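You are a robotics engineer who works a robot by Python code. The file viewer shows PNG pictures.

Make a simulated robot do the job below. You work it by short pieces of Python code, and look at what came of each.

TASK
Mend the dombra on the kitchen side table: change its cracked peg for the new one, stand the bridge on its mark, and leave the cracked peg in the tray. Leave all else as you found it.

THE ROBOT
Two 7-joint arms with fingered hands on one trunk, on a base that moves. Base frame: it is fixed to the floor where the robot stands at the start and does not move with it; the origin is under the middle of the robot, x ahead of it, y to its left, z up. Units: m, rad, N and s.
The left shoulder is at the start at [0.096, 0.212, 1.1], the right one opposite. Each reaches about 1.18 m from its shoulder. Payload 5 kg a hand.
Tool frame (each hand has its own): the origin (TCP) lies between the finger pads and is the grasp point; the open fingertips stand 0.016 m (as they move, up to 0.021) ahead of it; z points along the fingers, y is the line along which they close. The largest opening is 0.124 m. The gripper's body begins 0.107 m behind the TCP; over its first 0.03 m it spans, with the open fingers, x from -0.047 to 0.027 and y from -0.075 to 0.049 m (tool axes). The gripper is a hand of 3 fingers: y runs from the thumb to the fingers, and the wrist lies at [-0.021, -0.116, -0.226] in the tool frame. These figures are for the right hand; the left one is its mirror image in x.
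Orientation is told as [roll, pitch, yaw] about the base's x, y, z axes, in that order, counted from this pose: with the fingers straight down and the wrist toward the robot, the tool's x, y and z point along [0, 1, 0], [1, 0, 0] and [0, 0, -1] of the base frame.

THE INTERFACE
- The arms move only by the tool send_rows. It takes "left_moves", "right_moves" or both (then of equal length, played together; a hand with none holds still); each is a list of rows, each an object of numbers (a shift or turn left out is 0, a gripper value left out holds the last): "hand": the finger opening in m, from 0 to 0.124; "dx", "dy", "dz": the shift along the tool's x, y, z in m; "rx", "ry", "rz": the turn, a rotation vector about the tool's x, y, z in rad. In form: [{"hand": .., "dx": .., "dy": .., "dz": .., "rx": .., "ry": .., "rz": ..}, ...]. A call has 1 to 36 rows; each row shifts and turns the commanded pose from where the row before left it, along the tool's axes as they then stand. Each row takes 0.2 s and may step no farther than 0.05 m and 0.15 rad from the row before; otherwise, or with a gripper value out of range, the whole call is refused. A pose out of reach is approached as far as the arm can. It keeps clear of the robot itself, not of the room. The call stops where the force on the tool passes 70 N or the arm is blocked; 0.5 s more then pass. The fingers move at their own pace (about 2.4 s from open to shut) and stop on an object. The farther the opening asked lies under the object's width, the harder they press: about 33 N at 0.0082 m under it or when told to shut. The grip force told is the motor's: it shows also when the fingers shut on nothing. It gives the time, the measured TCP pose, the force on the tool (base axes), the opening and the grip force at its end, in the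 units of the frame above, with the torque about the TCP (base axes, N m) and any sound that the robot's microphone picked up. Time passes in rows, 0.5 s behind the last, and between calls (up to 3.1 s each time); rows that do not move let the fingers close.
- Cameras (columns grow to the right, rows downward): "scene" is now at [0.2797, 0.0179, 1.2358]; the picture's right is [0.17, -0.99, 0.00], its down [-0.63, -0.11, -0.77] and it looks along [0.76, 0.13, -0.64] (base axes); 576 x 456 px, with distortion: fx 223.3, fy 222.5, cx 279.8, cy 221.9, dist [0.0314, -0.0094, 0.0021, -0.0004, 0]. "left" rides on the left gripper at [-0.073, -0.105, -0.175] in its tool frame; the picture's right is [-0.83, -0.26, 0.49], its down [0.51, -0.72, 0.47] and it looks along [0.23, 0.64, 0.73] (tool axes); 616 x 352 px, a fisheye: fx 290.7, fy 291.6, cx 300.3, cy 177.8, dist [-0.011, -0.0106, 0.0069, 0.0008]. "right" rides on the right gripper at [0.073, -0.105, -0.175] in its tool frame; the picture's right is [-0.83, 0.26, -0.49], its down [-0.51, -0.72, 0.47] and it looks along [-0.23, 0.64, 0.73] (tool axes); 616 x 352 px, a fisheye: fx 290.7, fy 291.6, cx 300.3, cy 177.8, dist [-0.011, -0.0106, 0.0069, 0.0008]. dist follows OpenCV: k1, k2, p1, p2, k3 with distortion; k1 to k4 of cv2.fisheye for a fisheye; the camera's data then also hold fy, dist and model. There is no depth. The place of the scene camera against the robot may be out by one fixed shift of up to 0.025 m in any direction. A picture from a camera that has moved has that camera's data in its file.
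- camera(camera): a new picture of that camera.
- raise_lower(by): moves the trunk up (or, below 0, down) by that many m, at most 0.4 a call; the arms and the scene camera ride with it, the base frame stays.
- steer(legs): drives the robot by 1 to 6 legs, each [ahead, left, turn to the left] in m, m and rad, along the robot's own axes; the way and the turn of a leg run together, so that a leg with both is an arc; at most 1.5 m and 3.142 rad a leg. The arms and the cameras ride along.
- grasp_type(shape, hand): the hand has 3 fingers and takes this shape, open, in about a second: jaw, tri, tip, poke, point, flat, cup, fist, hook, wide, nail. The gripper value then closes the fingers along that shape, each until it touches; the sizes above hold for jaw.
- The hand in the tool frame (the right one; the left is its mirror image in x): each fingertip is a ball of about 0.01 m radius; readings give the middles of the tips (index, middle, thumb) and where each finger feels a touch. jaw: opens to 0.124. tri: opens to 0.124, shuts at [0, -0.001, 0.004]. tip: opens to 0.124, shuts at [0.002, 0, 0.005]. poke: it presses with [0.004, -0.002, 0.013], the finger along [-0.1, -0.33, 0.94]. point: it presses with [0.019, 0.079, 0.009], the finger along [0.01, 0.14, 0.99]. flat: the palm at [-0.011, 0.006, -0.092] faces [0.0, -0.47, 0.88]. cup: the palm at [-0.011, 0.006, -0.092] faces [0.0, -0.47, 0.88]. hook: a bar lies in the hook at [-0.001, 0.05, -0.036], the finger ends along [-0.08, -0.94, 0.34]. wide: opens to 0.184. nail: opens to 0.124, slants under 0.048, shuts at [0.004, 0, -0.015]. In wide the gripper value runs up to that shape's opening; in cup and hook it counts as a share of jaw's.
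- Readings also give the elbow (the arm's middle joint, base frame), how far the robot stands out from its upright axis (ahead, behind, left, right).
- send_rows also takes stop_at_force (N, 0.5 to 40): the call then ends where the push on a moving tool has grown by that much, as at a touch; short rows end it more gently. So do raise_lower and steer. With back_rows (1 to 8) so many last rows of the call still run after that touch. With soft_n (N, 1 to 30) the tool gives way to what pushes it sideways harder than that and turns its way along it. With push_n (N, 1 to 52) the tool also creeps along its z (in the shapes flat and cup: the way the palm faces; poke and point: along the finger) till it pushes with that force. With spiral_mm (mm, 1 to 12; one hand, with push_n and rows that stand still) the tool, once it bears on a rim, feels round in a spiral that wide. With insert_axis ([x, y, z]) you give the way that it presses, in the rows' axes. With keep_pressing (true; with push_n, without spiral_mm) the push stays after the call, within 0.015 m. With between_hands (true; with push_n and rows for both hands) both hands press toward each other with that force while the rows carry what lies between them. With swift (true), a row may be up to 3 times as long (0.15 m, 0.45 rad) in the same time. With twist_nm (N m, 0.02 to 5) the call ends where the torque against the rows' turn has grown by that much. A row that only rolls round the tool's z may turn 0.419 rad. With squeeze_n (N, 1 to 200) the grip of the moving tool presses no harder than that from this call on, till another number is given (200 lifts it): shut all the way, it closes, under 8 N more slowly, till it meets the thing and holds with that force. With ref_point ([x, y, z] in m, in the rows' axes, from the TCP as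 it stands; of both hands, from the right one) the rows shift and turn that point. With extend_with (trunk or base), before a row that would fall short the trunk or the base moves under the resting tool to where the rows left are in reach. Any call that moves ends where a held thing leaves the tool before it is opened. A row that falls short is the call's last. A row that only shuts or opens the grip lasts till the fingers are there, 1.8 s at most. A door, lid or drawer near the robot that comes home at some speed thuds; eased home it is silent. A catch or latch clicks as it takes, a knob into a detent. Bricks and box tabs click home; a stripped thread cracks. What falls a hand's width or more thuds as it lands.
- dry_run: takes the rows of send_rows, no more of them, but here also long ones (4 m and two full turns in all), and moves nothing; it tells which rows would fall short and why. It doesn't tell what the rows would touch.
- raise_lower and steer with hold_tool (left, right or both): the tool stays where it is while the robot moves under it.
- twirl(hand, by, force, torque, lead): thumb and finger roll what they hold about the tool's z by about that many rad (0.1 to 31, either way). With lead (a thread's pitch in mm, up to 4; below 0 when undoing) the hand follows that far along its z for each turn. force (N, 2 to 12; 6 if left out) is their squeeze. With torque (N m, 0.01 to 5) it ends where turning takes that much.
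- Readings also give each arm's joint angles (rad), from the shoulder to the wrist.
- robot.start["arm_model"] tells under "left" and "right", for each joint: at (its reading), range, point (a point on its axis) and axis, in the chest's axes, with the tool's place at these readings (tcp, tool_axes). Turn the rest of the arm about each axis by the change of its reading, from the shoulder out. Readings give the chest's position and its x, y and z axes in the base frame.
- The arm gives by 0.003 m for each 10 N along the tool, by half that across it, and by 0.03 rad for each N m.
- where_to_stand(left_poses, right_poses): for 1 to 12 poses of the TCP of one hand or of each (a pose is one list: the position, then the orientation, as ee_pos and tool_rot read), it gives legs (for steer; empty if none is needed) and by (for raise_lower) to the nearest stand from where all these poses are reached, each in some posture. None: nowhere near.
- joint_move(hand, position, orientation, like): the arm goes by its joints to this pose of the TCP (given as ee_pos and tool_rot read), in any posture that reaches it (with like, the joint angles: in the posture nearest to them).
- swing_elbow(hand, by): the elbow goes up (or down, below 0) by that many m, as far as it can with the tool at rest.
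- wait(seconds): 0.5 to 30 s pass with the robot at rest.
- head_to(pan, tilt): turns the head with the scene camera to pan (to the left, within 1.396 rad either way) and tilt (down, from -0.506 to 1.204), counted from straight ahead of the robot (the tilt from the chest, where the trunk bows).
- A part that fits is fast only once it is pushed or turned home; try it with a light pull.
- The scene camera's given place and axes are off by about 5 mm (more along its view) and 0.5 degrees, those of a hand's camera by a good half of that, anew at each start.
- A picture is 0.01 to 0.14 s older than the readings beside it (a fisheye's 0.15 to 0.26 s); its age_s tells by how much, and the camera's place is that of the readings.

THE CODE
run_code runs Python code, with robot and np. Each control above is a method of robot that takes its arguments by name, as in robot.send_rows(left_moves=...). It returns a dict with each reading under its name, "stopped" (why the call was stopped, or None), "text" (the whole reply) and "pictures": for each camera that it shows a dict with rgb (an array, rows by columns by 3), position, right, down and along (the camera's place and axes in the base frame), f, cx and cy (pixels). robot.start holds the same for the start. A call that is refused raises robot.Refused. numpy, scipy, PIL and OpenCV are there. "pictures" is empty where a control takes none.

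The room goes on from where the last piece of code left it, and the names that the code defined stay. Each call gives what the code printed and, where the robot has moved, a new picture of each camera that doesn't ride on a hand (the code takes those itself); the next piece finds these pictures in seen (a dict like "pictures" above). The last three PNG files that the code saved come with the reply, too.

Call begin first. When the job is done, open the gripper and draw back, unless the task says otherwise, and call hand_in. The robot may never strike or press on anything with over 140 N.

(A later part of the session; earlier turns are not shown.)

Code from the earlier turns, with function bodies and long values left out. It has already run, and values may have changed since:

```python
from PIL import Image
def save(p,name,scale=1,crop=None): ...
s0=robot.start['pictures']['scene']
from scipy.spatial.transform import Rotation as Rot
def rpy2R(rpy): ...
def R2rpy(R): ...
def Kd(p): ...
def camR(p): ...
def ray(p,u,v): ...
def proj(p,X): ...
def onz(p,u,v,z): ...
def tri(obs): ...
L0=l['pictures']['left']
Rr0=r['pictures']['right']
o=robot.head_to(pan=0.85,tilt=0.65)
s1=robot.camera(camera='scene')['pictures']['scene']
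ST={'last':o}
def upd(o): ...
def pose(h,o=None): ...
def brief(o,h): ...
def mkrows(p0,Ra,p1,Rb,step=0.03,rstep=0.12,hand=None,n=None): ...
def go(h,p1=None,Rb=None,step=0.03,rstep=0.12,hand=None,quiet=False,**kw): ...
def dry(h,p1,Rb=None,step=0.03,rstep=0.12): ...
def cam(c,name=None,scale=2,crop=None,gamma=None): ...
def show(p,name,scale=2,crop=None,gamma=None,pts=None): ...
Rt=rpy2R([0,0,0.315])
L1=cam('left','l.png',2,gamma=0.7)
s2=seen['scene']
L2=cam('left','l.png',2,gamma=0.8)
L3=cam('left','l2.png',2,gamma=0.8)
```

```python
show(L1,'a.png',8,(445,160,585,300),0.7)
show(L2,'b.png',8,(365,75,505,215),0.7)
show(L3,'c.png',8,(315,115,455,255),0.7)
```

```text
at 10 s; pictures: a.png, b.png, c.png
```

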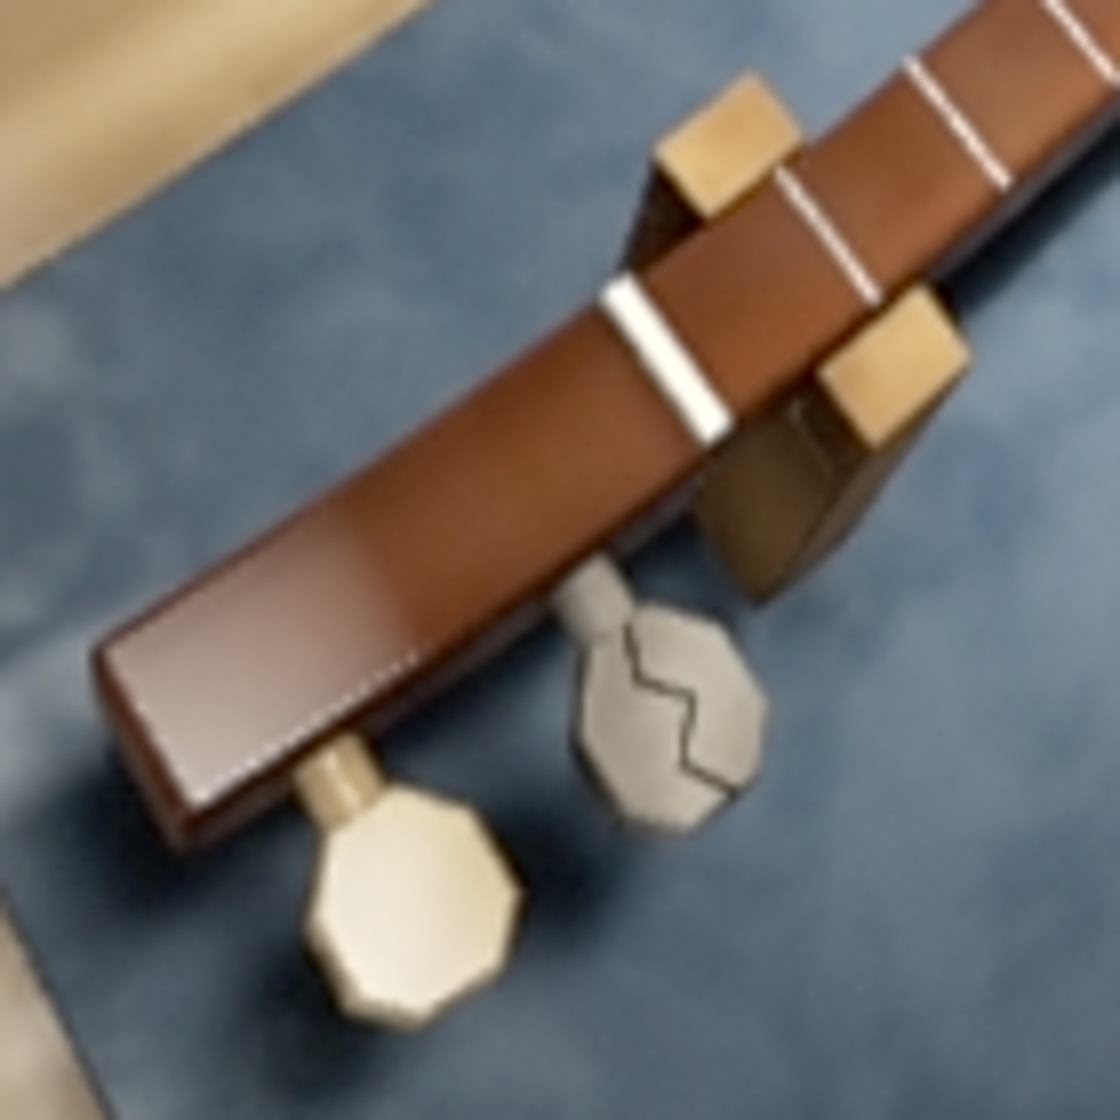

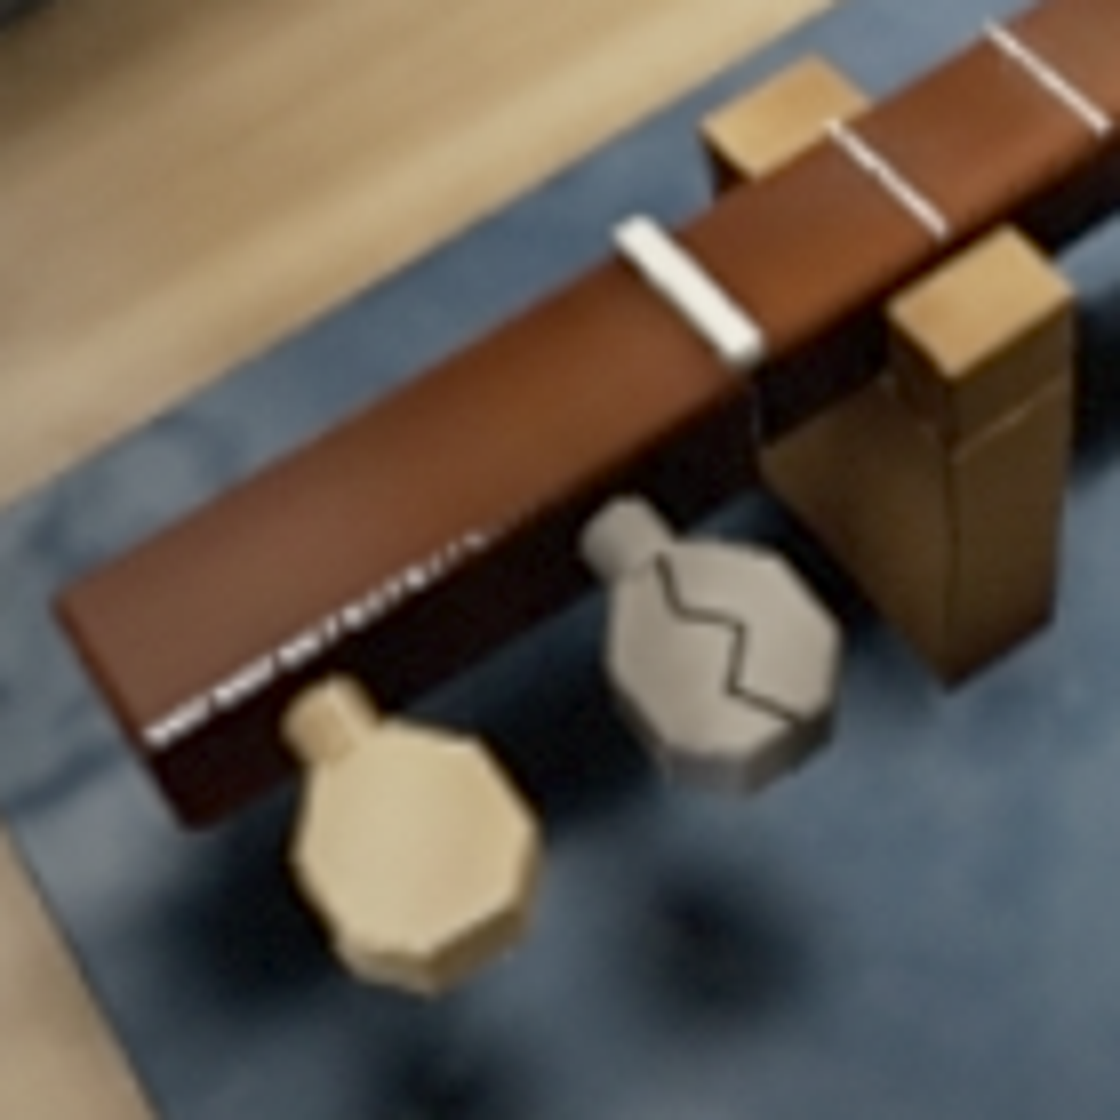

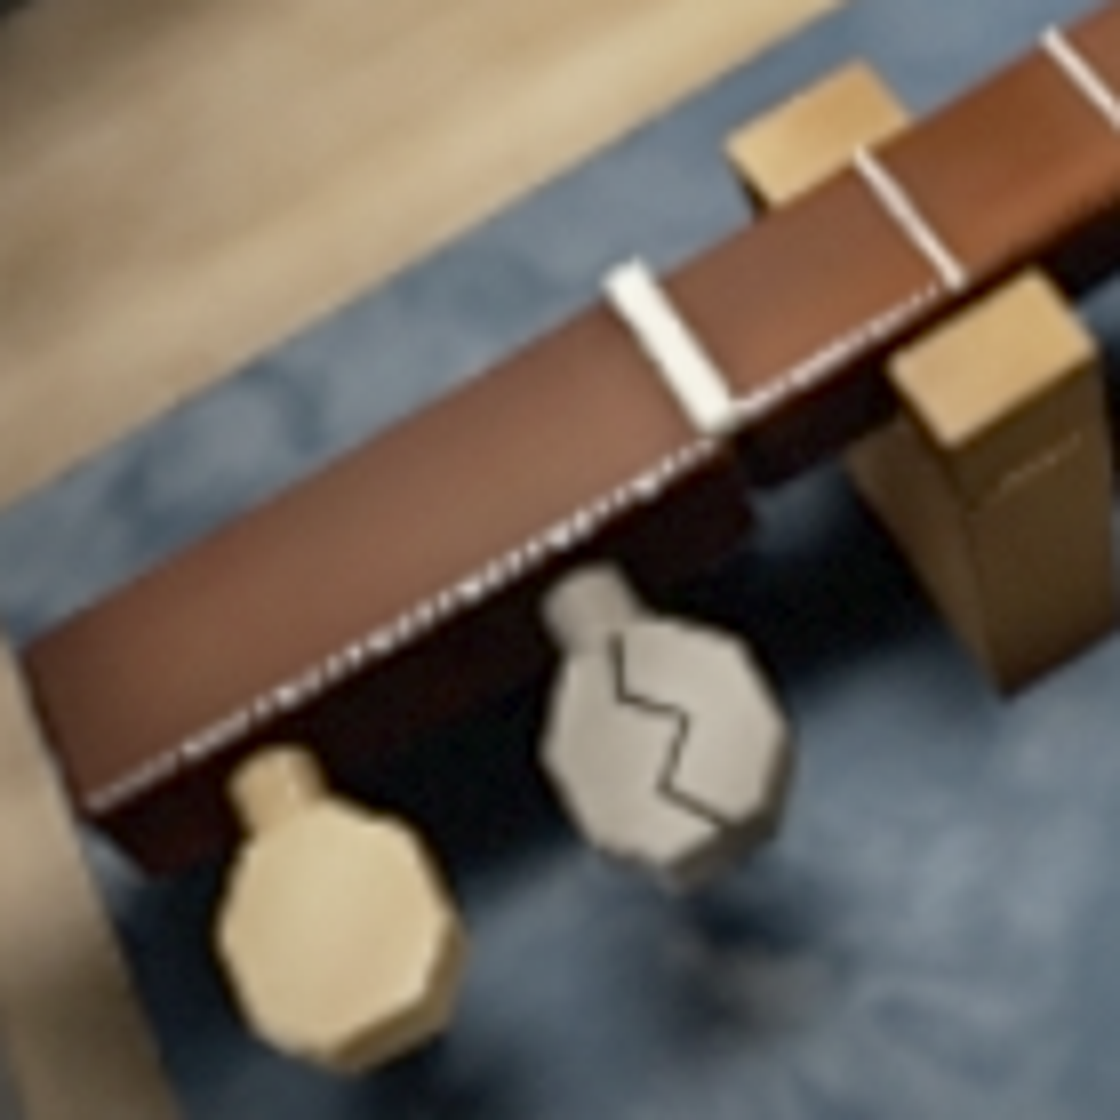

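```python
def zp(p,crop,scale,U,V): return (p,crop[0]+U/scale-0.5,crop[1]+V/scale-0.5)
A=lambda U,V:zp(L1,(445,160),8,U,V);B=lambda U,V:zp(L2,(365,75),8,U,V);C=lambda U,V:zp(L3,(315,115),8,U,V)
F={
'crk0':[A(627,625),B(658,556),C(616,636)],
'crk1':[A(638,680),B(682,612),C(622,695)],
'crk2':[A(693,698),B(744,625),C(688,716)],
'crk3':[A(684,763),B(732,688),C(664,790)],
'crk4':[A(733,794),B(797,722),C(721,825)],
'crk_sideR':[A(766,708),B(838,640),C(790,735)],
'crk_sideL':[A(583,722),B(610,660),C(545,745)],
'crk_endL':[A(680,828),B(742,757),C(664,868)],
'good_sideR':[A(520,896),B(538,832),C(452,925)],
'good_sideL':[A(312,915),B(297,858),C(220,938)],
'good_endL':[A(414,1018),B(425,955),C(335,1050)],
'nut_far':[A(615,285),B(629,226),C(621,272)],
'nut_near':[A(718,430),B(746,348),C(720,418)],
'fret1_far':[A(780,172),B(829,123),C(860,151)],
'fret1_near':[A(877,302),B(945,232),C(961,283)],
'fork_near_a':[A(818,372),B(888,305),C(888,366)],
'fork_near_b':[A(872,448),B(952,378),C(950,447)],
'fork_near_c':[A(970,355),B(1073,292),C(1095,350)],
'fork_near_d':[A(920,285),B(1008,226),C(1033,268)],
'fork_base':[A(758,606),B(948,690),C(1008,698)],
'fork_far_a':[A(655,155),B(700,128),C(728,148)],
'fork_far_d':[A(750,73),B(816,56),C(862,60)],
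'head_end_far':[A(100,655),B(54,603),C(20,655)],
'head_end_near':[A(195,808),B(152,742),C(92,805)],
'head_end_bot':[A(185,852),B(195,830),C(150,877)],
}
P={}
for k,v in F.items():
    X,e=tri(v);P[k]=X;print(k,X,e)
```

```text
crk0 [0.5022 0.6023 0.9564] [0.0006, 0.001, 0.0005]
crk1 [0.4939 0.6023 0.9556] [0.0003, 0.0007, 0.0006]
crk2 [0.4888 0.5947 0.9562] [0.0005, 0.0007, 0.0004]
crk3 [0.4797 0.599  0.9571] [0.0006, 0.0007, 0.0002]
crk4 [0.4731 0.5925 0.9569] [0.0006, 0.0008, 0.0004]
crk_sideR [0.4843 0.5829 0.9536] [0.0006, 0.0009, 0.0004]
crk_sideL [0.49   0.613  0.9558] [0.001, 0.001, 0.0003]
crk_endL [0.4712 0.6007 0.9543] [0.0002, 0.0002, 0.0003]
good_sideR [0.4688 0.628  0.9557] [0.0005, 0.0008, 0.0005]
good_sideL [0.4744 0.659  0.9549] [0.0004, 0.0005, 0.0]
good_endL [0.4569 0.6457 0.9529] [0.0006, 0.0005, 0.0006]
nut_far [0.5491 0.5908 0.9664] [0.0006, 0.0008, 0.0003]
nut_near [0.5229 0.5822 0.9664] [0.0007, 0.0009, 0.0003]
fret1_far [0.5596 0.5555 0.9632] [0.0006, 0.0011, 0.0005]
fret1_near [0.5346 0.5475 0.9632] [0.0006, 0.001, 0.0004]
fork_near_a [0.5287 0.5596 0.9589] [0.0004, 0.0004, 0.0001]
fork_near_b [0.5151 0.5547 0.9578] [0.0007, 0.001, 0.0003]
fork_near_c [0.5232 0.5325 0.9577] [0.0009, 0.0008, 0.0001]
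fork_near_d [0.5361 0.5373 0.9594] [0.0006, 0.0009, 0.0004]
fork_base [0.5159 0.5543 0.8784] [0.0009, 0.0012, 0.0004]
fork_far_a [0.5711 0.5731 0.9578] [0.0004, 0.0007, 0.0003]
fork_far_d [0.5796 0.5507 0.9569] [0.0004, 0.0007, 0.0005]
head_end_far [0.5183 0.6834 0.9625] [0.0005, 0.0008, 0.0005]
head_end_near [0.4932 0.6737 0.9614] [0.0004, 0.0008, 0.0008]
head_end_bot [0.4914 0.6744 0.9401] [0.0003, 0.0004, 0.0005]
at 10 s; pictures: none, as the robot has not moved
```

```python
from scipy.optimize import least_squares
AM=robot.start['arm_model']
def fk(h,q,o=None,chest=None):
    m=AM[h]; T=np.eye(4); pts=[]
    for i in range(7):
        ax=np.array(m['axis'][i]);ax=ax/np.linalg.norm(ax);pt=np.array(m['point'][i])
        pts.append(T[:3,:3]@pt+T[:3,3])
        Rr=Rot.from_rotvec(ax*(q[i]-m['at'][i])).as_matrix();Ti=np.eye(4);Ti[:3,:3]=Rr;Ti[:3,3]=pt-Rr@pt;T=T@Ti
    p=T[:3,:3]@np.array(m['tcp'])+T[:3,3]; R=T[:3,:3]@np.array(m['tool_axes']).T
    if chest is None:
        o=o or ST['last']; cp=np.array(o['chest position']);cR=np.array(o['chest axes']).T
    else: cp,cR=chest
    return cp+cR@p,cR@R,[cp+cR@x for x in pts]
o=ST['last']
p,R,pts=fk('left',o['left_joint angles']);print(p,R2rpy(R),o['left_ee_pos'],o['left_tool_rot'],pts[3],o['left_elbow'])
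def ik(h,p,R,chest=None,n=25,seed=0,q0=None,wq=0.0):
    rng=np.random.default_rng(seed);rg=np.array(AM[h]['range']);mid=rg.mean(1);half=(rg[:,1]-rg[:,0])/2;out=[]
    for k in range(n):
        qs=mid+half*rng.uniform(-.8,.8,7) if q0 is None else np.clip(q0,rg[:,0]+1e-3,rg[:,1]-1e-3)
        def f(q):
            pp,RR,_=fk(h,q,chest=chest); return np.r_[(pp-p)*10,Rot.from_matrix(RR@R.T).as_rotvec()*2,0.03*((q-mid)/half)**3]
        r=least_squares(f,qs,bounds=(rg[:,0],rg[:,1]),max_nfev=60)
        if np.linalg.norm(r.fun[:6])<0.01 and not any(np.abs(r.x-x).max()<0.25 for x in out): out.append(r.x)
    return sorted(out,key=lambda q:np.abs((q-mid)/half).max())
ang=np.radians(18.3);av=np.array([np.cos(ang),np.sin(ang),0]);bv=np.array([-np.sin(ang),np.cos(ang),0]);zv=np.array([0,0,1.])
TB=np.array([av,bv,zv]).T
Rup=np.array([-bv,-zv,av]).T   # thumb up
pc=np.array([0.487,0.598,0.951])
cR0=np.array(o['chest axes']).T;cp0=np.array(o['chest position'])
def chest_at(a,b,yaw=ang,dz=0):
    Rz=Rot.from_euler('z',yaw).as_matrix(); return (a*av+b*bv+Rz@cp0+[0,0,dz],Rz@cR0)
for h,ch,nm in [('left',None,'now'),('left',chest_at(-0.2,0.1),'a-.2 b.1'),('right',chest_at(-0.2,0.45),'a-.2 b.45')]:
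    print(h,nm)
    for q in ik(h,pc,Rup,ch,n=12)[:4]:
        _,_,pts=fk(h,q,chest=ch); print('  ',q.round(2),'elbow',(TB.T@pts[3]).round(2),'wrist',(TB.T@pts[5]).round(2))
```

```text
[0.4412 0.6608 1.0407] [ 0.002  -0.0014  0.3177] [0.4397, 0.6614, 1.0421] [0.002, -0.001, 0.318] [0.0226 0.6584 0.942 ] [0.0201, 0.6593, 0.9437]
left now
left a-.2 b.1
   [ 1.91  1.11 -1.31  2.06  0.67 -1.12 -2.05] elbow [0.13 0.73 1.04] wrist [0.42 0.39 1.07]
   [-0.39  2.14  0.8   2.06  0.67 -0.83 -1.62] elbow [0.15 0.7  1.23] wrist [0.42 0.39 1.07]
   [ 1.37  0.91 -0.61  2.06  0.59 -1.34 -2.37] elbow [0.13 0.68 0.89] wrist [0.42 0.39 1.07]
   [ 1.85  1.11 -1.24  2.06 -2.47  1.14  1.07] elbow [0.13 0.72 1.03] wrist [0.42 0.39 1.07]
right a-.2 b.45
   [ 2.03  0.57 -1.46  1.98  0.55 -1.48 -1.74] elbow [0.31 0.01 1.04] wrist [0.42 0.44 1.07]
   [ 1.73  0.5  -1.11  1.98  0.39 -1.61 -1.99] elbow [0.3  0.04 0.92] wrist [0.42 0.44 1.07]
   [ 2.13  0.58 -1.57  1.98 -2.55  1.43  1.48] elbow [0.32 0.01 1.07] wrist [0.42 0.44 1.07]
   [ 1.16 -0.2  -0.3   1.98  2.85  1.66  0.19] elbow [0.17 0.34 0.72] wrist [0.42 0.44 1.07]
at 10 s; pictures: none, as the robot has not moved
```

```python
upd(robot.head_to(pan=0.2,tilt=0.85))
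go('left',[0.42,0.66,1.12])
dry('right',[0.55,0.04,1.02],Rt)
go('right',[0.60,-0.05,1.08],Rt)
go('right',[0.53,0.07,1.00],Rt)
robot.wait(seconds=0.5)
Rr1=cam('right','a.png',2,gamma=0.8)
go('right',[0.55,-0.03,1.01],Rt)
robot.wait(seconds=0.5)
Rr2=cam('right','b.png',2,gamma=0.8)
```

```text
left pos [0.422, 0.6578, 1.1179] rot [-0.001, 0.0, 0.317] F [-0.5, 0.1, 0.1] T [0.02, -0.05, -0.02] w 0.1239 gf 0.0 stop None ["left joints allow a turn about the tool's z of: [1.571, -0.873]"]
every row is in reach
right fingertips at the last pose, as now bent (base frame): [[0.615, 0.07, 1.016], [0.623, 0.047, 1.015], [0.481, 0.018, 1.018]]
right pos [0.6011, -0.0508, 1.0796] rot [-0.004, 0.001, 0.317] F [0.0, -0.5, -0.3] T [-0.01, -0.01, -0.01] w 0.1236 gf 0.1 stop None ["right joints allow a turn about the tool's z of: [1.92, -3.84]"]
right pos [0.5296, 0.0714, 1.0012] rot [0.007, -0.001, 0.312] F [0.6, -0.4, 0.3] T [0.0, 0.0, -0.01] w 0.1236 gf 0.1 stop None ["right joints allow a turn about the tool's z of: [1.745, -4.363]"]
right pos [0.5498, -0.0297, 1.0094] rot [0.0, 0.001, 0.314] F [0.7, 0.0, 0.5] T [0.0, -0.01, -0.01] w 0.1236 gf 0.1 stop None ["right joints allow a turn about the tool's z of: [1.745, -4.189]"]
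at 17 s; pictures: scene, a.png, b.png
```

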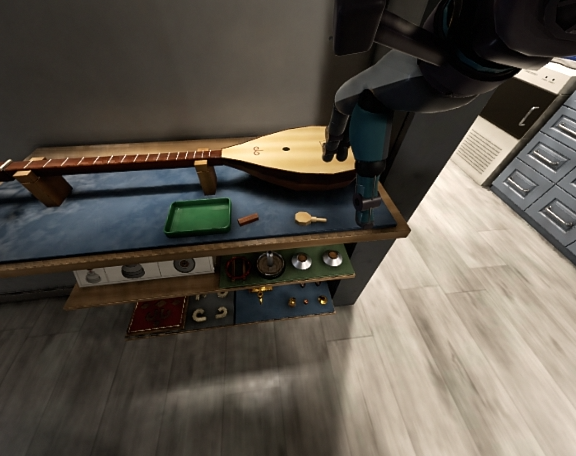

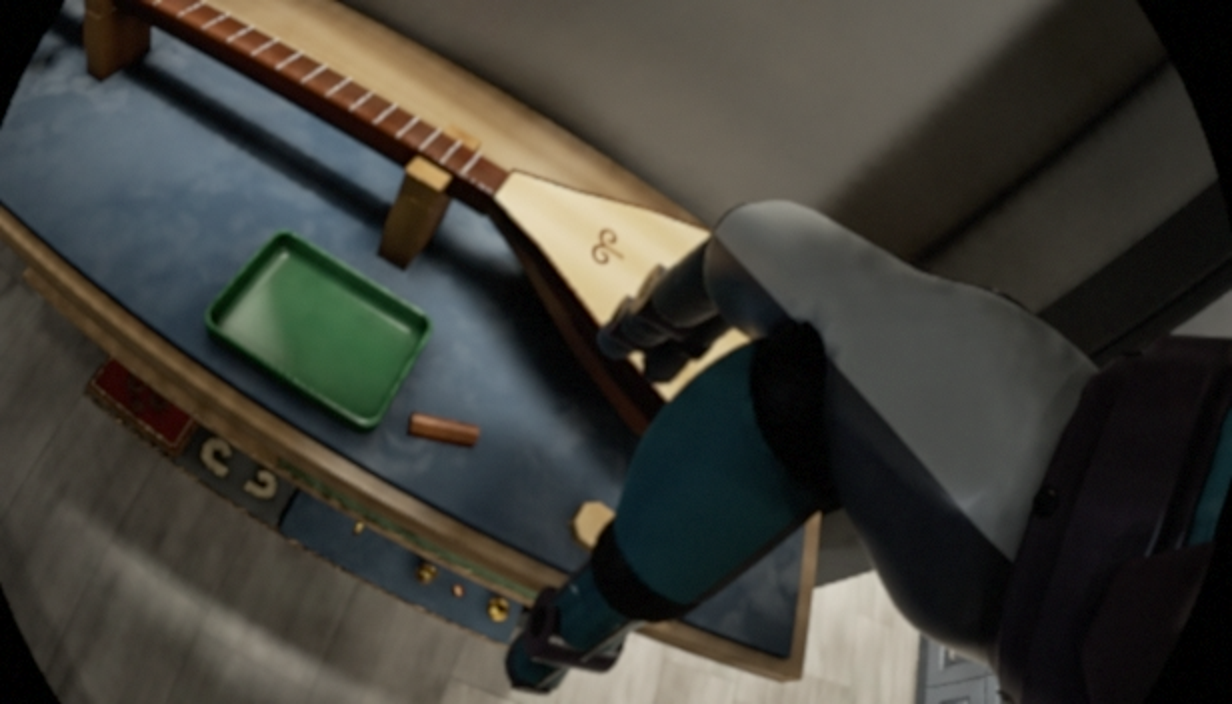

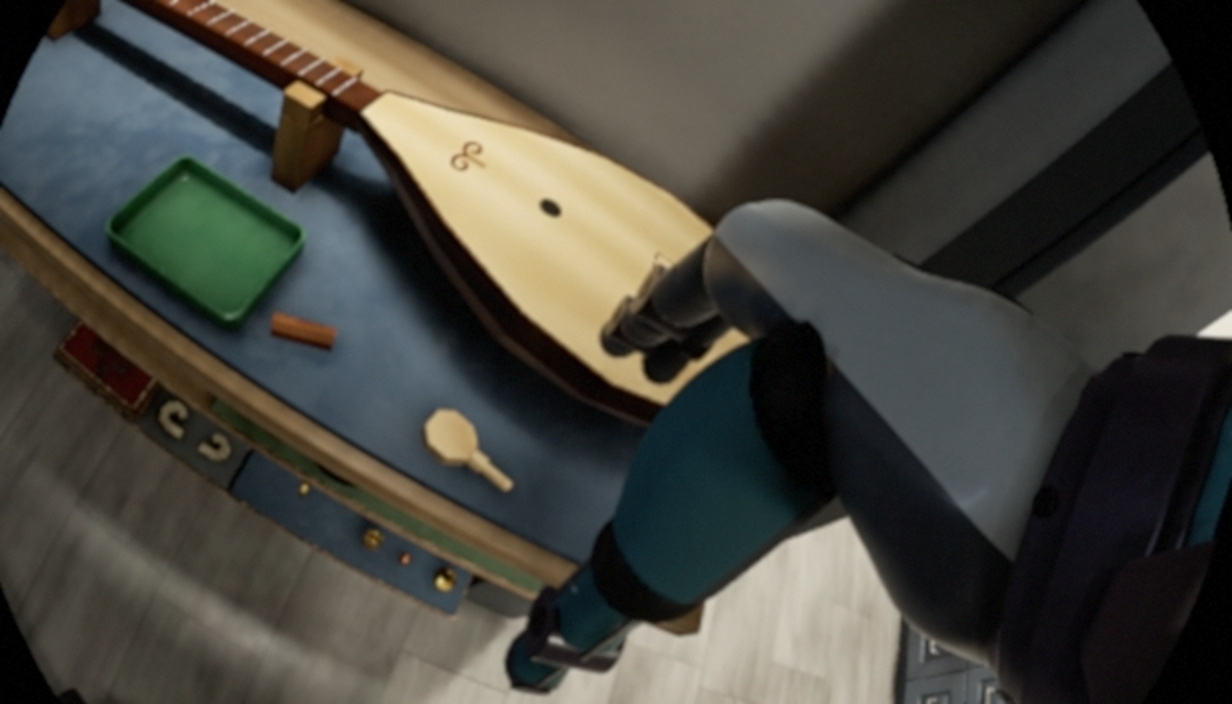

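```python
show(Rr1,'a.png',14,(190,190,260,240),0.7)
show(Rr2,'b.png',14,(120,140,190,190),0.7)
show(Rr2,'c.png',14,(200,195,270,255),0.8)
```

```text
at 17 s; pictures: a.png, b.png, c.png
```

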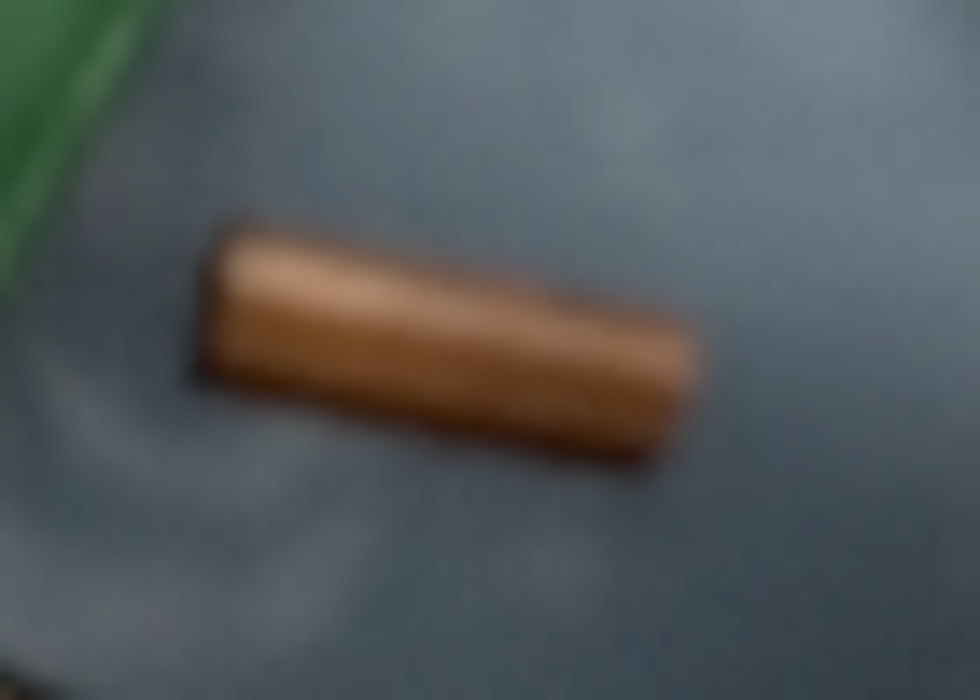

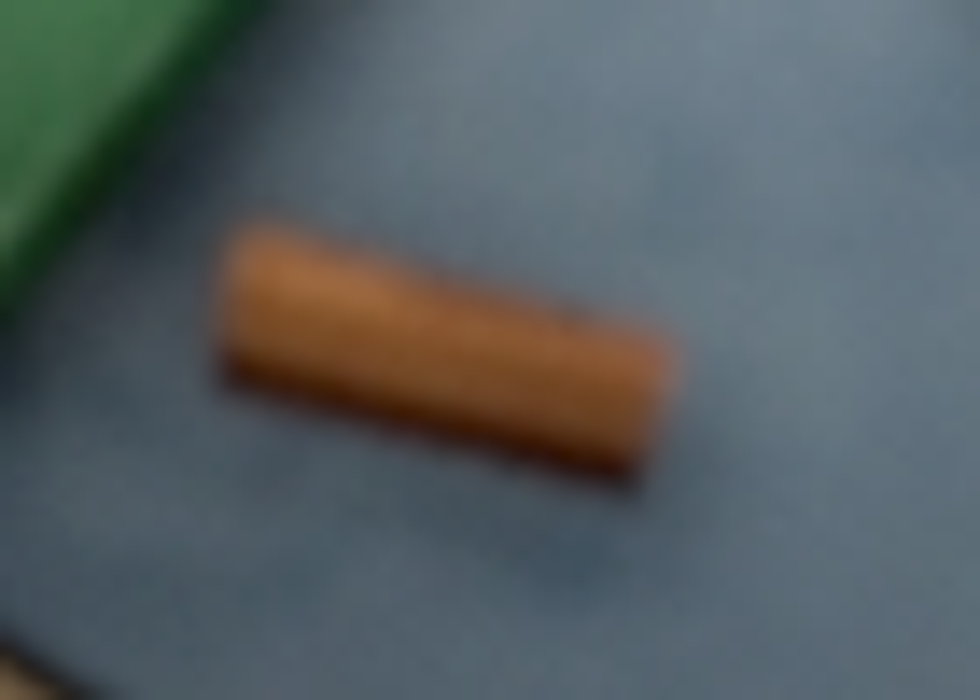

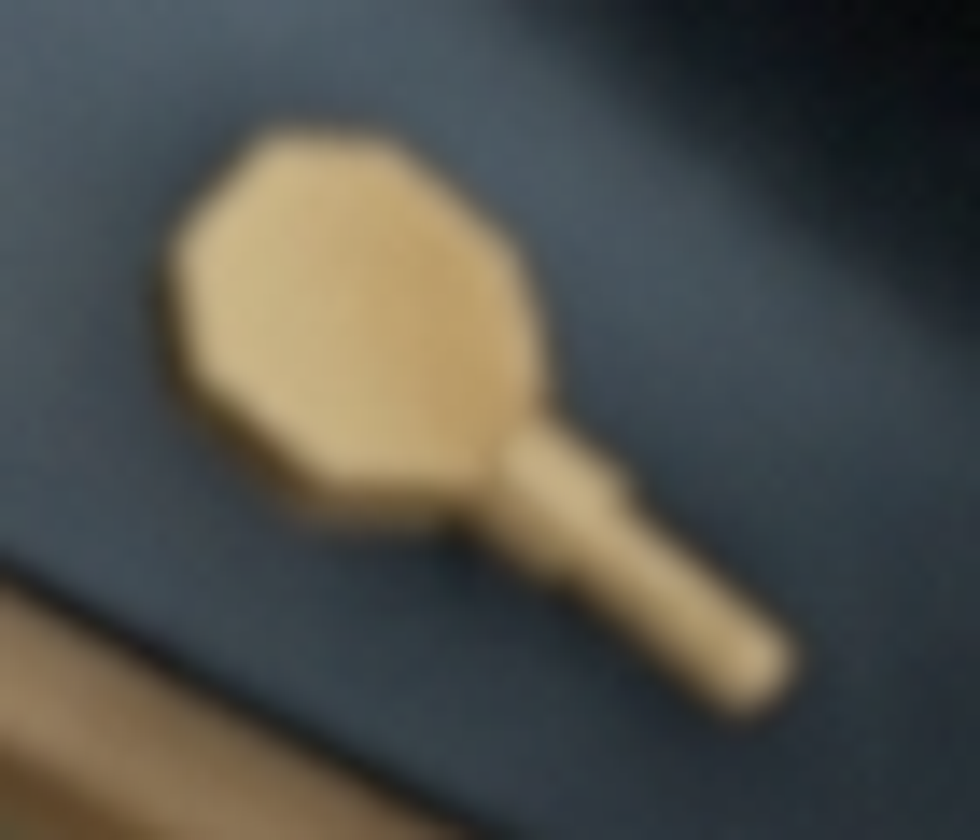

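```python
go('right',[0.52,-0.10,1.12],Rt)
upd(robot.head_to(pan=1.39,tilt=0.9)); a=cam('scene','a.png',1.6,gamma=0.6)
upd(robot.head_to(pan=-1.39,tilt=0.9)); b=cam('scene','b.png',1.6,gamma=0.7)
upd(robot.head_to(pan=0.2,tilt=0.75))
for ch_a,ch_b,yaw in [(-0.1,0.0,ang),(-0.15,0.05,ang),(-0.1,0.1,ang),(-0.15,0.15,ang)]:
    ch=chest_at(ch_a,ch_b,yaw); print(ch_a,ch_b)
    for q in ik('left',pc,Rup,ch,n=6)[:2]:
        _,_,pts=fk('left',q,chest=ch); print('  ',q.round(2),'elbow',(TB.T@pts[3]).round(2))
```

```text
right pos [0.5187, -0.1005, 1.1211] rot [0.002, 0.0, 0.314] F [-0.4, -0.2, -0.6] T [-0.01, 0.0, 0.02] w 0.1237 gf 0.1 stop None ["right joints allow a turn about the tool's z of: [1.396, -3.665]"]
-0.1 0.0
   [ 1.21  1.37 -0.58  2.24  0.75 -1.05 -2.21] elbow [0.09 0.68 1.02]
   [ 0.99  1.25 -0.3   2.24 -2.4   1.15  0.81] elbow [0.09 0.66 0.96]
-0.15 0.05
   [ 1.3   1.12 -0.59  2.16  0.67 -1.23 -2.3 ] elbow [0.11 0.68 0.94]
   [ 1.44  1.19 -0.78  2.16 -2.45  1.17  0.93] elbow [0.11 0.7  0.98]
-0.1 0.1
   [ 1.3   1.1  -0.63  2.31  0.61 -1.35 -2.18] elbow [0.17 0.73 0.94]
   [ 1.28  1.09 -0.61  2.31 -2.53  1.35  0.95] elbow [0.17 0.73 0.93]
-0.15 0.15
   [-0.41  2.16  0.84  2.21  0.63 -0.98 -1.52] elbow [0.21 0.74 1.23]
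   [ 1.33  0.85 -0.6   2.21  0.51 -1.48 -2.3 ] elbow [0.18 0.71 0.87]
at 26 s; pictures: scene, a.png, b.png
```

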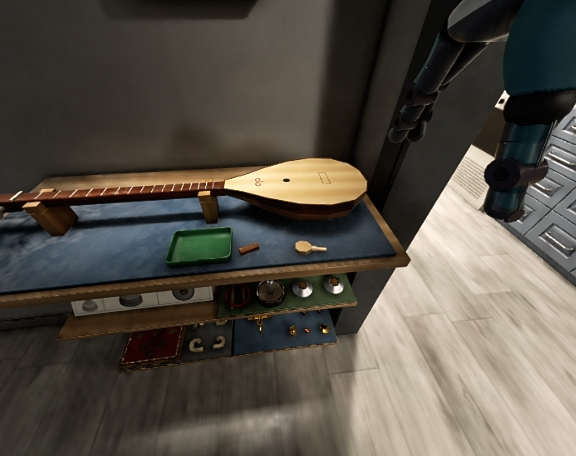

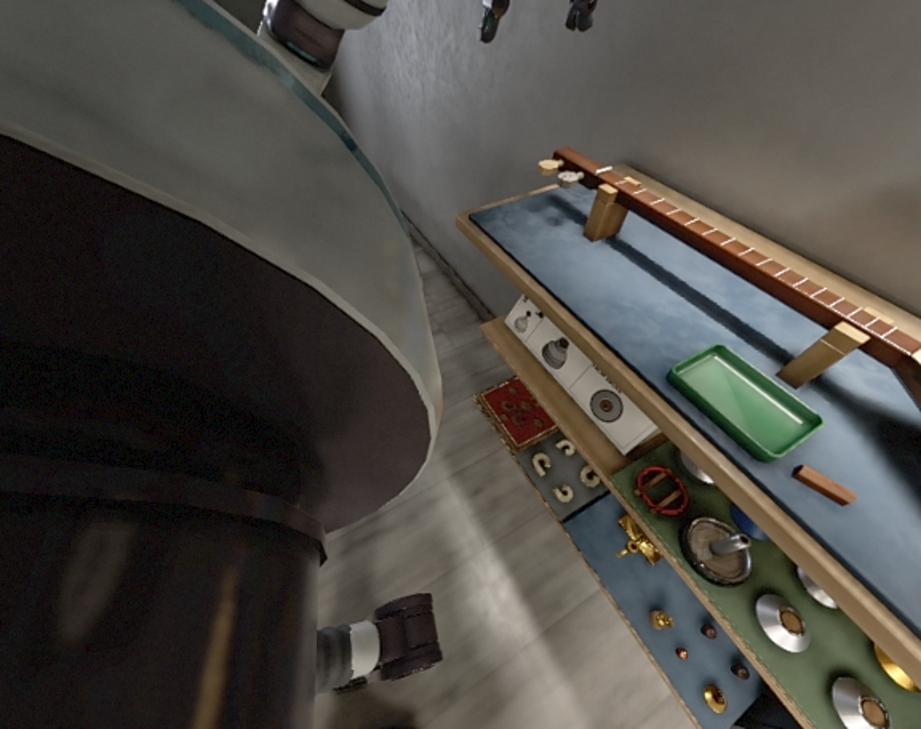

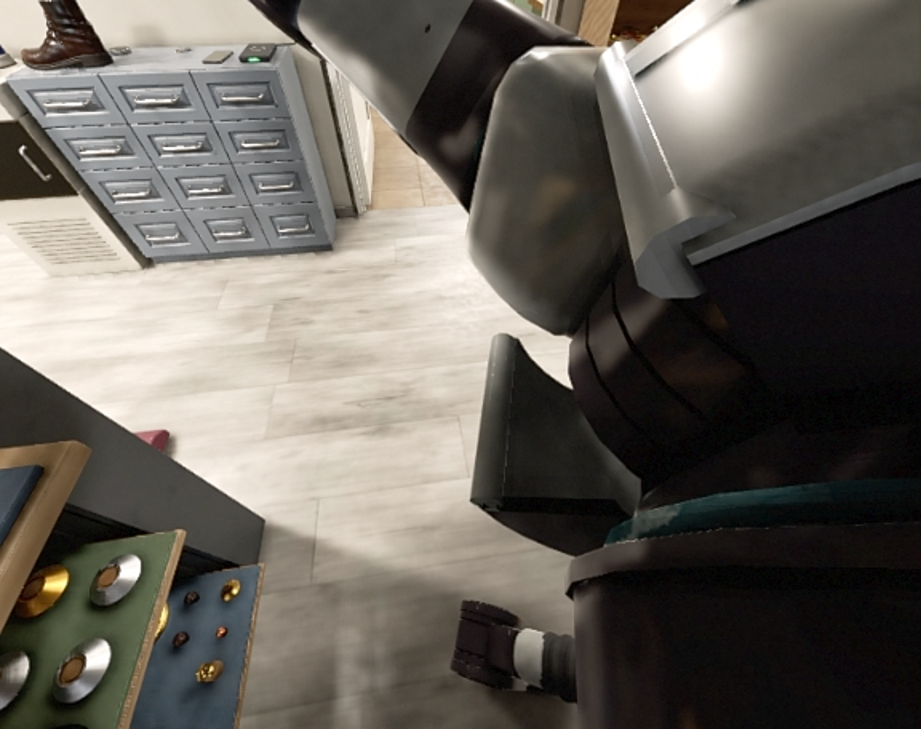

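```python
go('right',[0.35,-0.55,1.12],rpy2R([0,0,0.0]),step=0.04)
dry('right',[0.2,-0.7,1.1],rpy2R([0,0,-1.5]))
dry('right',[0.2,-0.7,1.1],rpy2R([0,0,2.4]))
```

```text
right pos [0.3527, -0.5499, 1.1192] rot [-0.001, -0.003, 0.001] F [-0.9, -1.0, -0.7] T [0.0, 0.05, 0.0] w 0.1237 gf 0.1 stop None ["right joints allow a turn about the tool's z of: [2.967, -1.745]"]
every row is in reach
right fingertips at the last pose, as now bent (base frame): [[0.212, -0.768, 1.097], [0.187, -0.771, 1.096], [0.193, -0.626, 1.099]]
every row is in reach
right fingertips at the last pose, as now bent (base frame): [[0.14, -0.656, 1.098], [0.156, -0.637, 1.097], [0.252, -0.746, 1.099]]
at 29 s; pictures: scene
```

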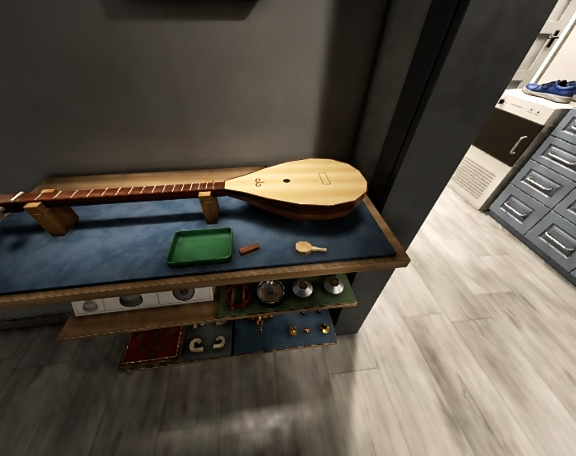

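```python
go('right',[0.2,-0.7,1.1],rpy2R([0,0,2.1]))
robot.wait(seconds=0.5)
p=cam('right'); show(p,'a.png',2,gamma=0.7,pts=[[x,y,0] for x in (-0.3,-0.5,-0.7) for y in (-0.4,0,0.4)])
go('right',[0.35,-0.55,1.12],rpy2R([0,0,0.0]))
```

```text
right pos [0.199, -0.6982, 1.1025] rot [-0.002, -0.005, 2.101] F [-0.4, 0.1, -0.5] T [-0.02, 0.02, -0.01] w 0.1237 gf 0.1 stop None ["right joints allow a turn about the tool's z of: [5.585, -0.524]"]
right pos [0.3494, -0.5489, 1.1175] rot [-0.003, 0.006, -0.001] F [0.0, 0.1, -0.5] T [-0.02, 0.02, -0.03] w 0.1237 gf 0.0 stop None ["right joints allow a turn about the tool's z of: [2.967, -3.142]"]
at 37 s; pictures: scene, a.png
```

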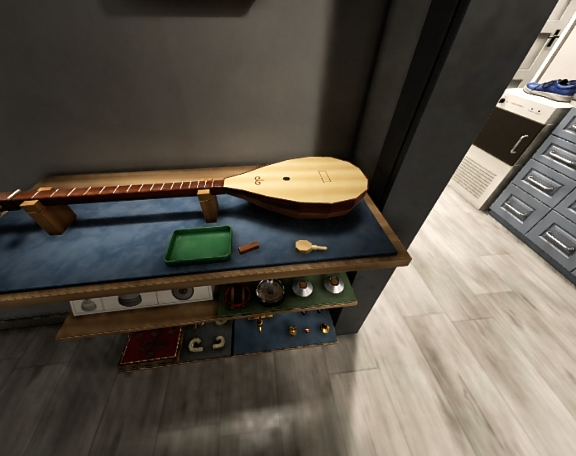

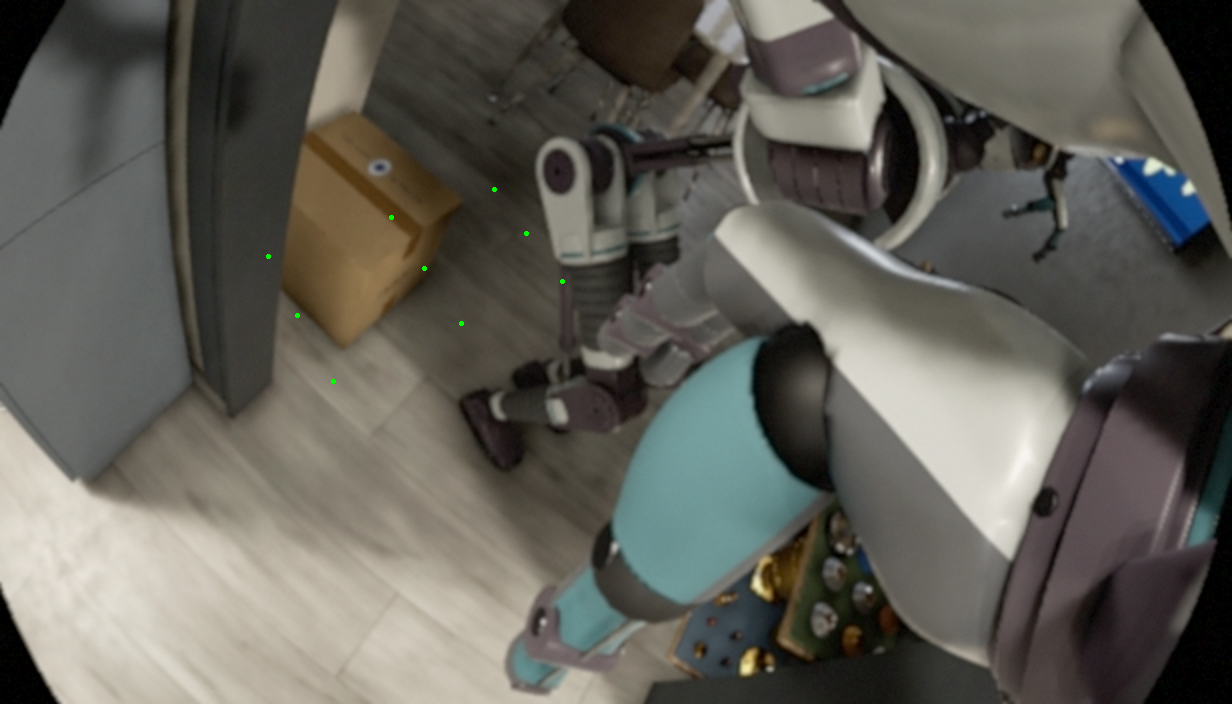

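```python
RB=p
for n,(u,v) in dict(box_near=(343,346),box_far=(428,275),box_l=(283,290),wall=(232,418),wall2=(273,380),cab=(80,482),wheelR=(500,462),wheelR2=(478,400),chair=(497,100)).items():
    X=onz(RB,u/2,v/2,0); print(n,X,TB.T@X)
for z in (0.2,0.25,0.3,0.35): print(z,onz(RB,412/2,255/2,z),onz(RB,461/2,203/2,z),onz(RB,357/2,112/2,z))
print(ST['last']['text'])
```

```text
box_near [-0.3706 -0.3304  0.    ] [-0.4556 -0.1974  0.    ]
box_far [-0.4712 -0.0022  0.    ] [-0.4481  0.1459  0.    ]
box_l [-0.5822 -0.4028  0.    ] [-0.6792 -0.1997  0.    ]
wall [-0.3219 -0.6654  0.    ] [-0.5145 -0.5307  0.    ]
wall2 [-0.3637 -0.5331  0.    ] [-0.5127 -0.3919  0.    ]
cab [-0.3491 -1.0689  0.    ] [-0.6671 -0.9053  0.    ]
wheelR [ 0.0764 -0.1382  0.    ] [ 0.0291 -0.1552  0.    ]
wheelR2 [-0.0878 -0.0887 -0.    ] [-0.1112 -0.0566 -0.    ]
chair [-1.1276  0.7095  0.    ] [-0.8478  1.0277  0.    ]
0.2 [-0.4341 -0.1385  0.2   ] [-0.5415  0.081   0.2   ] [-0.9587 -0.0415  0.2   ]
0.25 [-0.4052 -0.1704  0.25  ] [-0.5077  0.0388  0.25  ] [-0.9054 -0.0779  0.25  ]
0.3 [-0.3763 -0.2024  0.3   ] [-0.4738 -0.0033  0.3   ] [-0.8522 -0.1143  0.3   ]
0.35 [-0.3474 -0.2343  0.35  ] [-0.4399 -0.0454  0.35  ] [-0.7989 -0.1508  0.35  ]
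time_s: 37.2
left_ee_pos: [0.4215, 0.6576, 1.1176]
left_tool_rot: [-0.001, 0.002, 0.317]
left_force: [-0.1, -0.7, -0.2]
left_wrist_torque: [-0.01, 0.0, 0.0]
left_width: 0.1239
left_gripper_force: 0.0
left_shape: jaw
left_fingertips: [[-0.0091, 0.071, 0.0042], [0.0161, 0.0717, 0.0045], [0.0, -0.0716, 0.002]]
left_joint angles: [0.166, 1.23, 1.384, 2.058, 1.365, -1.923, 0.353]
left_elbow: [0.049, 0.6736, 0.9868]
right_ee_pos: [0.3494, -0.5489, 1.1175]
right_tool_rot: [-0.003, 0.006, -0.001]
right_force: [0.0, 0.1, -0.5]
right_wrist_torque: [-0.02, 0.02, -0.03]
right_width: 0.1237
right_gripper_force: 0.0
right_shape: jaw
right_fingertips: [[0.0093, 0.0713, 0.0037], [-0.0156, 0.0726, 0.0048], [-0.0008, -0.0725, 0.0013]]
right_joint angles: [1.833, 2.356, -0.803, 2.272, 2.049, -1.136, 0.075]
right_elbow: [-0.1953, -0.5686, 1.2349]
right joints allow a turn about the tool's z of: [2.967, -3.142]
trunk travel left (down, up): [-0.289, 0.274]
robot x, y, heading: [0.001, -0.0014, -0.002]
stands out: [0.511, 0.295, 0.764, 0.662]
chest position: [0.0793, 0.0001, 1.113]
chest axes: [[0.8151, 0.0, -0.5793], [0.0, 1.0, 0.0], [0.5793, -0.0001, 0.8151]]
head pan, tilt: [0.202, 0.752]
at 37 s; pictures: none, as the robot has not moved
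```

```python
go('right',[0.55,-0.30,1.12],rpy2R([0,0,0.0]))
o=upd(robot.steer(legs=[[0,0,0.32]]));print(o['stopped'],o['robot x, y, heading'],o['stands out'])
o=upd(robot.raise_lower(by=0.10));print(o['text'])
```

```text
right pos [0.5497, -0.3018, 1.1189] rot [-0.005, -0.001, 0.0] F [-0.7, -0.2, 0.1] T [0.01, -0.03, 0.02] w 0.1237 gf 0.0 stop None ["right joints allow a turn about the tool's z of: [2.269, -3.84]"]
None [0.0008, -0.0002, 0.315] [0.645, 0.295, 0.764, 0.684]
time_s: 43.4
left_ee_pos: [0.1954, 0.7567, 1.2156]
left_tool_rot: [-0.002, 0.005, 0.633]
left_force: [-0.5, 0.3, -0.7]
left_wrist_torque: [-0.02, 0.02, -0.02]
left_width: 0.1239
left_gripper_force: 0.0
left_shape: jaw
left_fingertips: [[-0.0091, 0.071, 0.0042], [0.0161, 0.0717, 0.0045], [0.0, -0.0716, 0.002]]
left_joint angles: [0.389, 1.232, 1.14, 2.032, 1.293, -2.011, 0.339]
left_elbow: [-0.1367, 0.6624, 1.0635]
right_ee_pos: [0.6171, -0.1145, 1.2182]
right_tool_rot: [-0.002, -0.002, 0.315]
right_force: [-0.6, 0.1, -0.4]
right_wrist_torque: [0.01, -0.02, 0.0]
right_width: 0.1237
right_gripper_force: 0.1
right_shape: jaw
right_fingertips: [[0.0093, 0.0713, 0.0037], [-0.0156, 0.0726, 0.0048], [-0.0008, -0.0725, 0.0013]]
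right_joint angles: [0.606, 2.152, 0.328, 2.292, 1.754, -1.025, 0.929]
right_elbow: [0.2791, -0.5474, 1.4677]
trunk travel left (down, up): [-0.389, 0.175]
robot x, y, heading: [0.0008, -0.0001, 0.315]
stands out: [0.646, 0.274, 0.763, 0.702]
chest position: [0.0613, 0.0196, 1.2047]
chest axes: [[0.8192, 0.2685, -0.5068], [-0.3115, 0.9502, 0.0], [0.4816, 0.1579, 0.862]]
head pan, tilt: [0.202, 0.752]
at 43 s; pictures: scene
```

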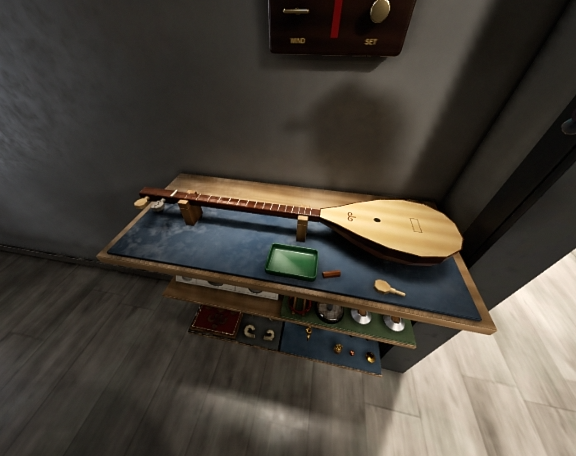

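```python
o=upd(robot.steer(legs=[[-0.08,0,0]],stop_at_force=10));print(o['stopped'],o['robot x, y, heading'],o['stands out'])
def T(a,b,z): return a*av+b*bv+z*zv
def tb(X): return TB.T@np.array(X)
def showik(h,p,R,n=8,k=3):
    out=ik(h,p,R,None,n=n)
    for q in out[:k]:
        _,_,pts=fk(h,q); print('  ',q.round(2),'elbow',tb(pts[3]).round(2),'wrist',tb(pts[5]).round(2))
    return out
print(tb(pc))
for d in (0,0.07,0.15):
    print(d); showik('left',pc-d*av,Rup)
print(robot.where_to_stand(left_poses=[list(map(float,np.r_[pc-d*av,R2rpy(Rup)])) for d in (0,0.08)])['text'])
```

```text
None [-0.0774, -0.025, 0.318] [0.644, 0.275, 0.763, 0.702]
[0.6501 0.4148 0.951 ]
0
   [ 1.44  1.42 -1.17  2.21  0.5  -0.87 -1.97] elbow [0.09 0.68 1.14] wrist [0.42 0.39 1.07]
   [ 0.87  1.31 -0.52  2.21  0.54 -0.96 -2.16] elbow [0.08 0.67 1.07] wrist [0.42 0.39 1.07]
   [ 0.65  1.08 -0.17  2.21 -2.57  1.09  0.73] elbow [0.06 0.63 0.97] wrist [0.42 0.39 1.07]
0.07
   [ 1.04  1.54 -0.85  2.36  0.41 -0.86 -1.87] elbow [0.04 0.69 1.17] wrist [0.35 0.39 1.07]
   [ 0.04  1.8   0.03  2.36  0.26 -0.77 -1.52] elbow [0.09 0.68 1.28] wrist [0.35 0.39 1.07]
   [ 0.57  1.51 -0.36  2.36  0.43 -0.88 -1.91] elbow [0.04 0.69 1.16] wrist [0.35 0.39 1.07]
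0.15
   [ 1.65  1.7  -1.56  2.51 -2.85  0.83  1.38] elbow [-0.02  0.69  1.21] wrist [0.28 0.39 1.07]
   [ 0.13  0.82  0.37  2.51 -2.56  1.2   0.5 ] elbow [-0.09  0.57  0.89] wrist [0.28 0.39 1.07]
   [ 0.09  2.26 -0.37  2.51  2.86  0.83  2.42] elbow [0.16 0.59 1.45] wrist [0.28 0.39 1.07]
solution.py:74: UserWarning: Gimbal lock detected. Setting third angle to zero since it is not possible to uniquely determine all angles.
legs: []
by: 0.0
at 45 s; pictures: scene
```

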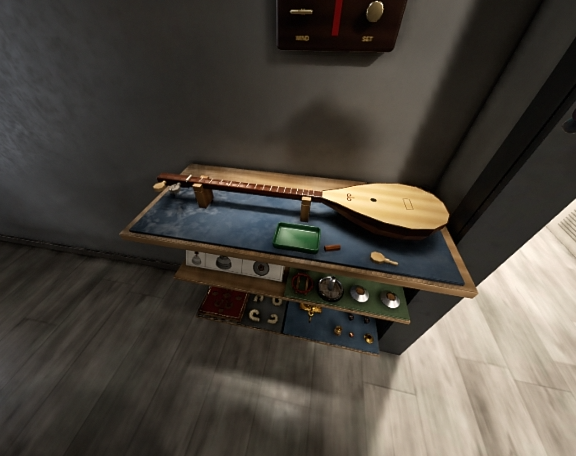

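```python
import warnings; warnings.filterwarnings('ignore')
def Rax(axis,deg): return Rot.from_rotvec(np.array(axis)*np.radians(deg)).as_matrix()
def jm(h,p,R,like=None):
    kw=dict(hand=h,position=list(map(float,p)),orientation=list(map(float,R2rpy(R))))
    if like is not None: kw['like']=list(map(float,like))
    o=upd(robot.joint_move(**kw)); brief(o,h); print(o[h+'_joint angles'],tb(o[h+'_elbow'])); return o
upd(robot.head_to(pan=0.45,tilt=0.65))
Rp=Rax(bv,5)@Rup
jm('left',T(0.58,0.42,1.10),Rp,like=[1.2,1.45,-0.9,2.3,0.45,-0.9,-1.95])
for sh in ('tri','tip','jaw'):
    upd(robot.grasp_type(shape=sh,hand='left'))
    for w in (0.03,0.011):
        o=upd(robot.send_rows(left_moves=[{'hand':w}]));o=upd(robot.wait(seconds=1.0))
        print(sh,w,o['left_width'],o['left_fingertips'])
    cam('left',sh+'.png',2,gamma=0.8)
```

```text
left pos [0.4202, 0.5813, 1.0997] rot [0.041, 1.483, -2.776] F [0.1, -0.3, -0.7] T [0.0, 0.02, 0.0] w 0.1239 gf 0.0 stop None []
[1.072, 1.587, -0.422, 2.375, 1.012, -1.084, -2.187] [0.0343 0.6896 1.2001]
tri 0.03 0.031 [[-0.012, 0.0237, 0.005], [0.0131, 0.0245, 0.0056], [-0.0001, -0.026, 0.0024]]
tri 0.011 0.0129 [[-0.012, 0.0143, 0.0052], [0.0114, 0.0151, 0.0053], [-0.0001, -0.0166, 0.003]]
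tip 0.03 0.0286 [[-0.0011, 0.0238, 0.0047], [0.0132, -0.0037, -0.0571], [0.0002, -0.0257, 0.0041]]
tip 0.011 0.0121 [[-0.003, 0.0157, 0.005], [0.0132, -0.0037, -0.0571], [0.0, -0.0157, 0.0029]]
jaw 0.03 0.0297 [[-0.0098, 0.0244, 0.0052], [0.0148, 0.0253, 0.0048], [0.0006, -0.0255, 0.0032]]
jaw 0.011 0.0112 [[-0.0093, 0.0148, 0.0045], [0.0157, 0.015, 0.0053], [0.0, -0.0166, 0.0025]]
at 71 s; pictures: scene, tri.png, tip.png, jaw.png
```

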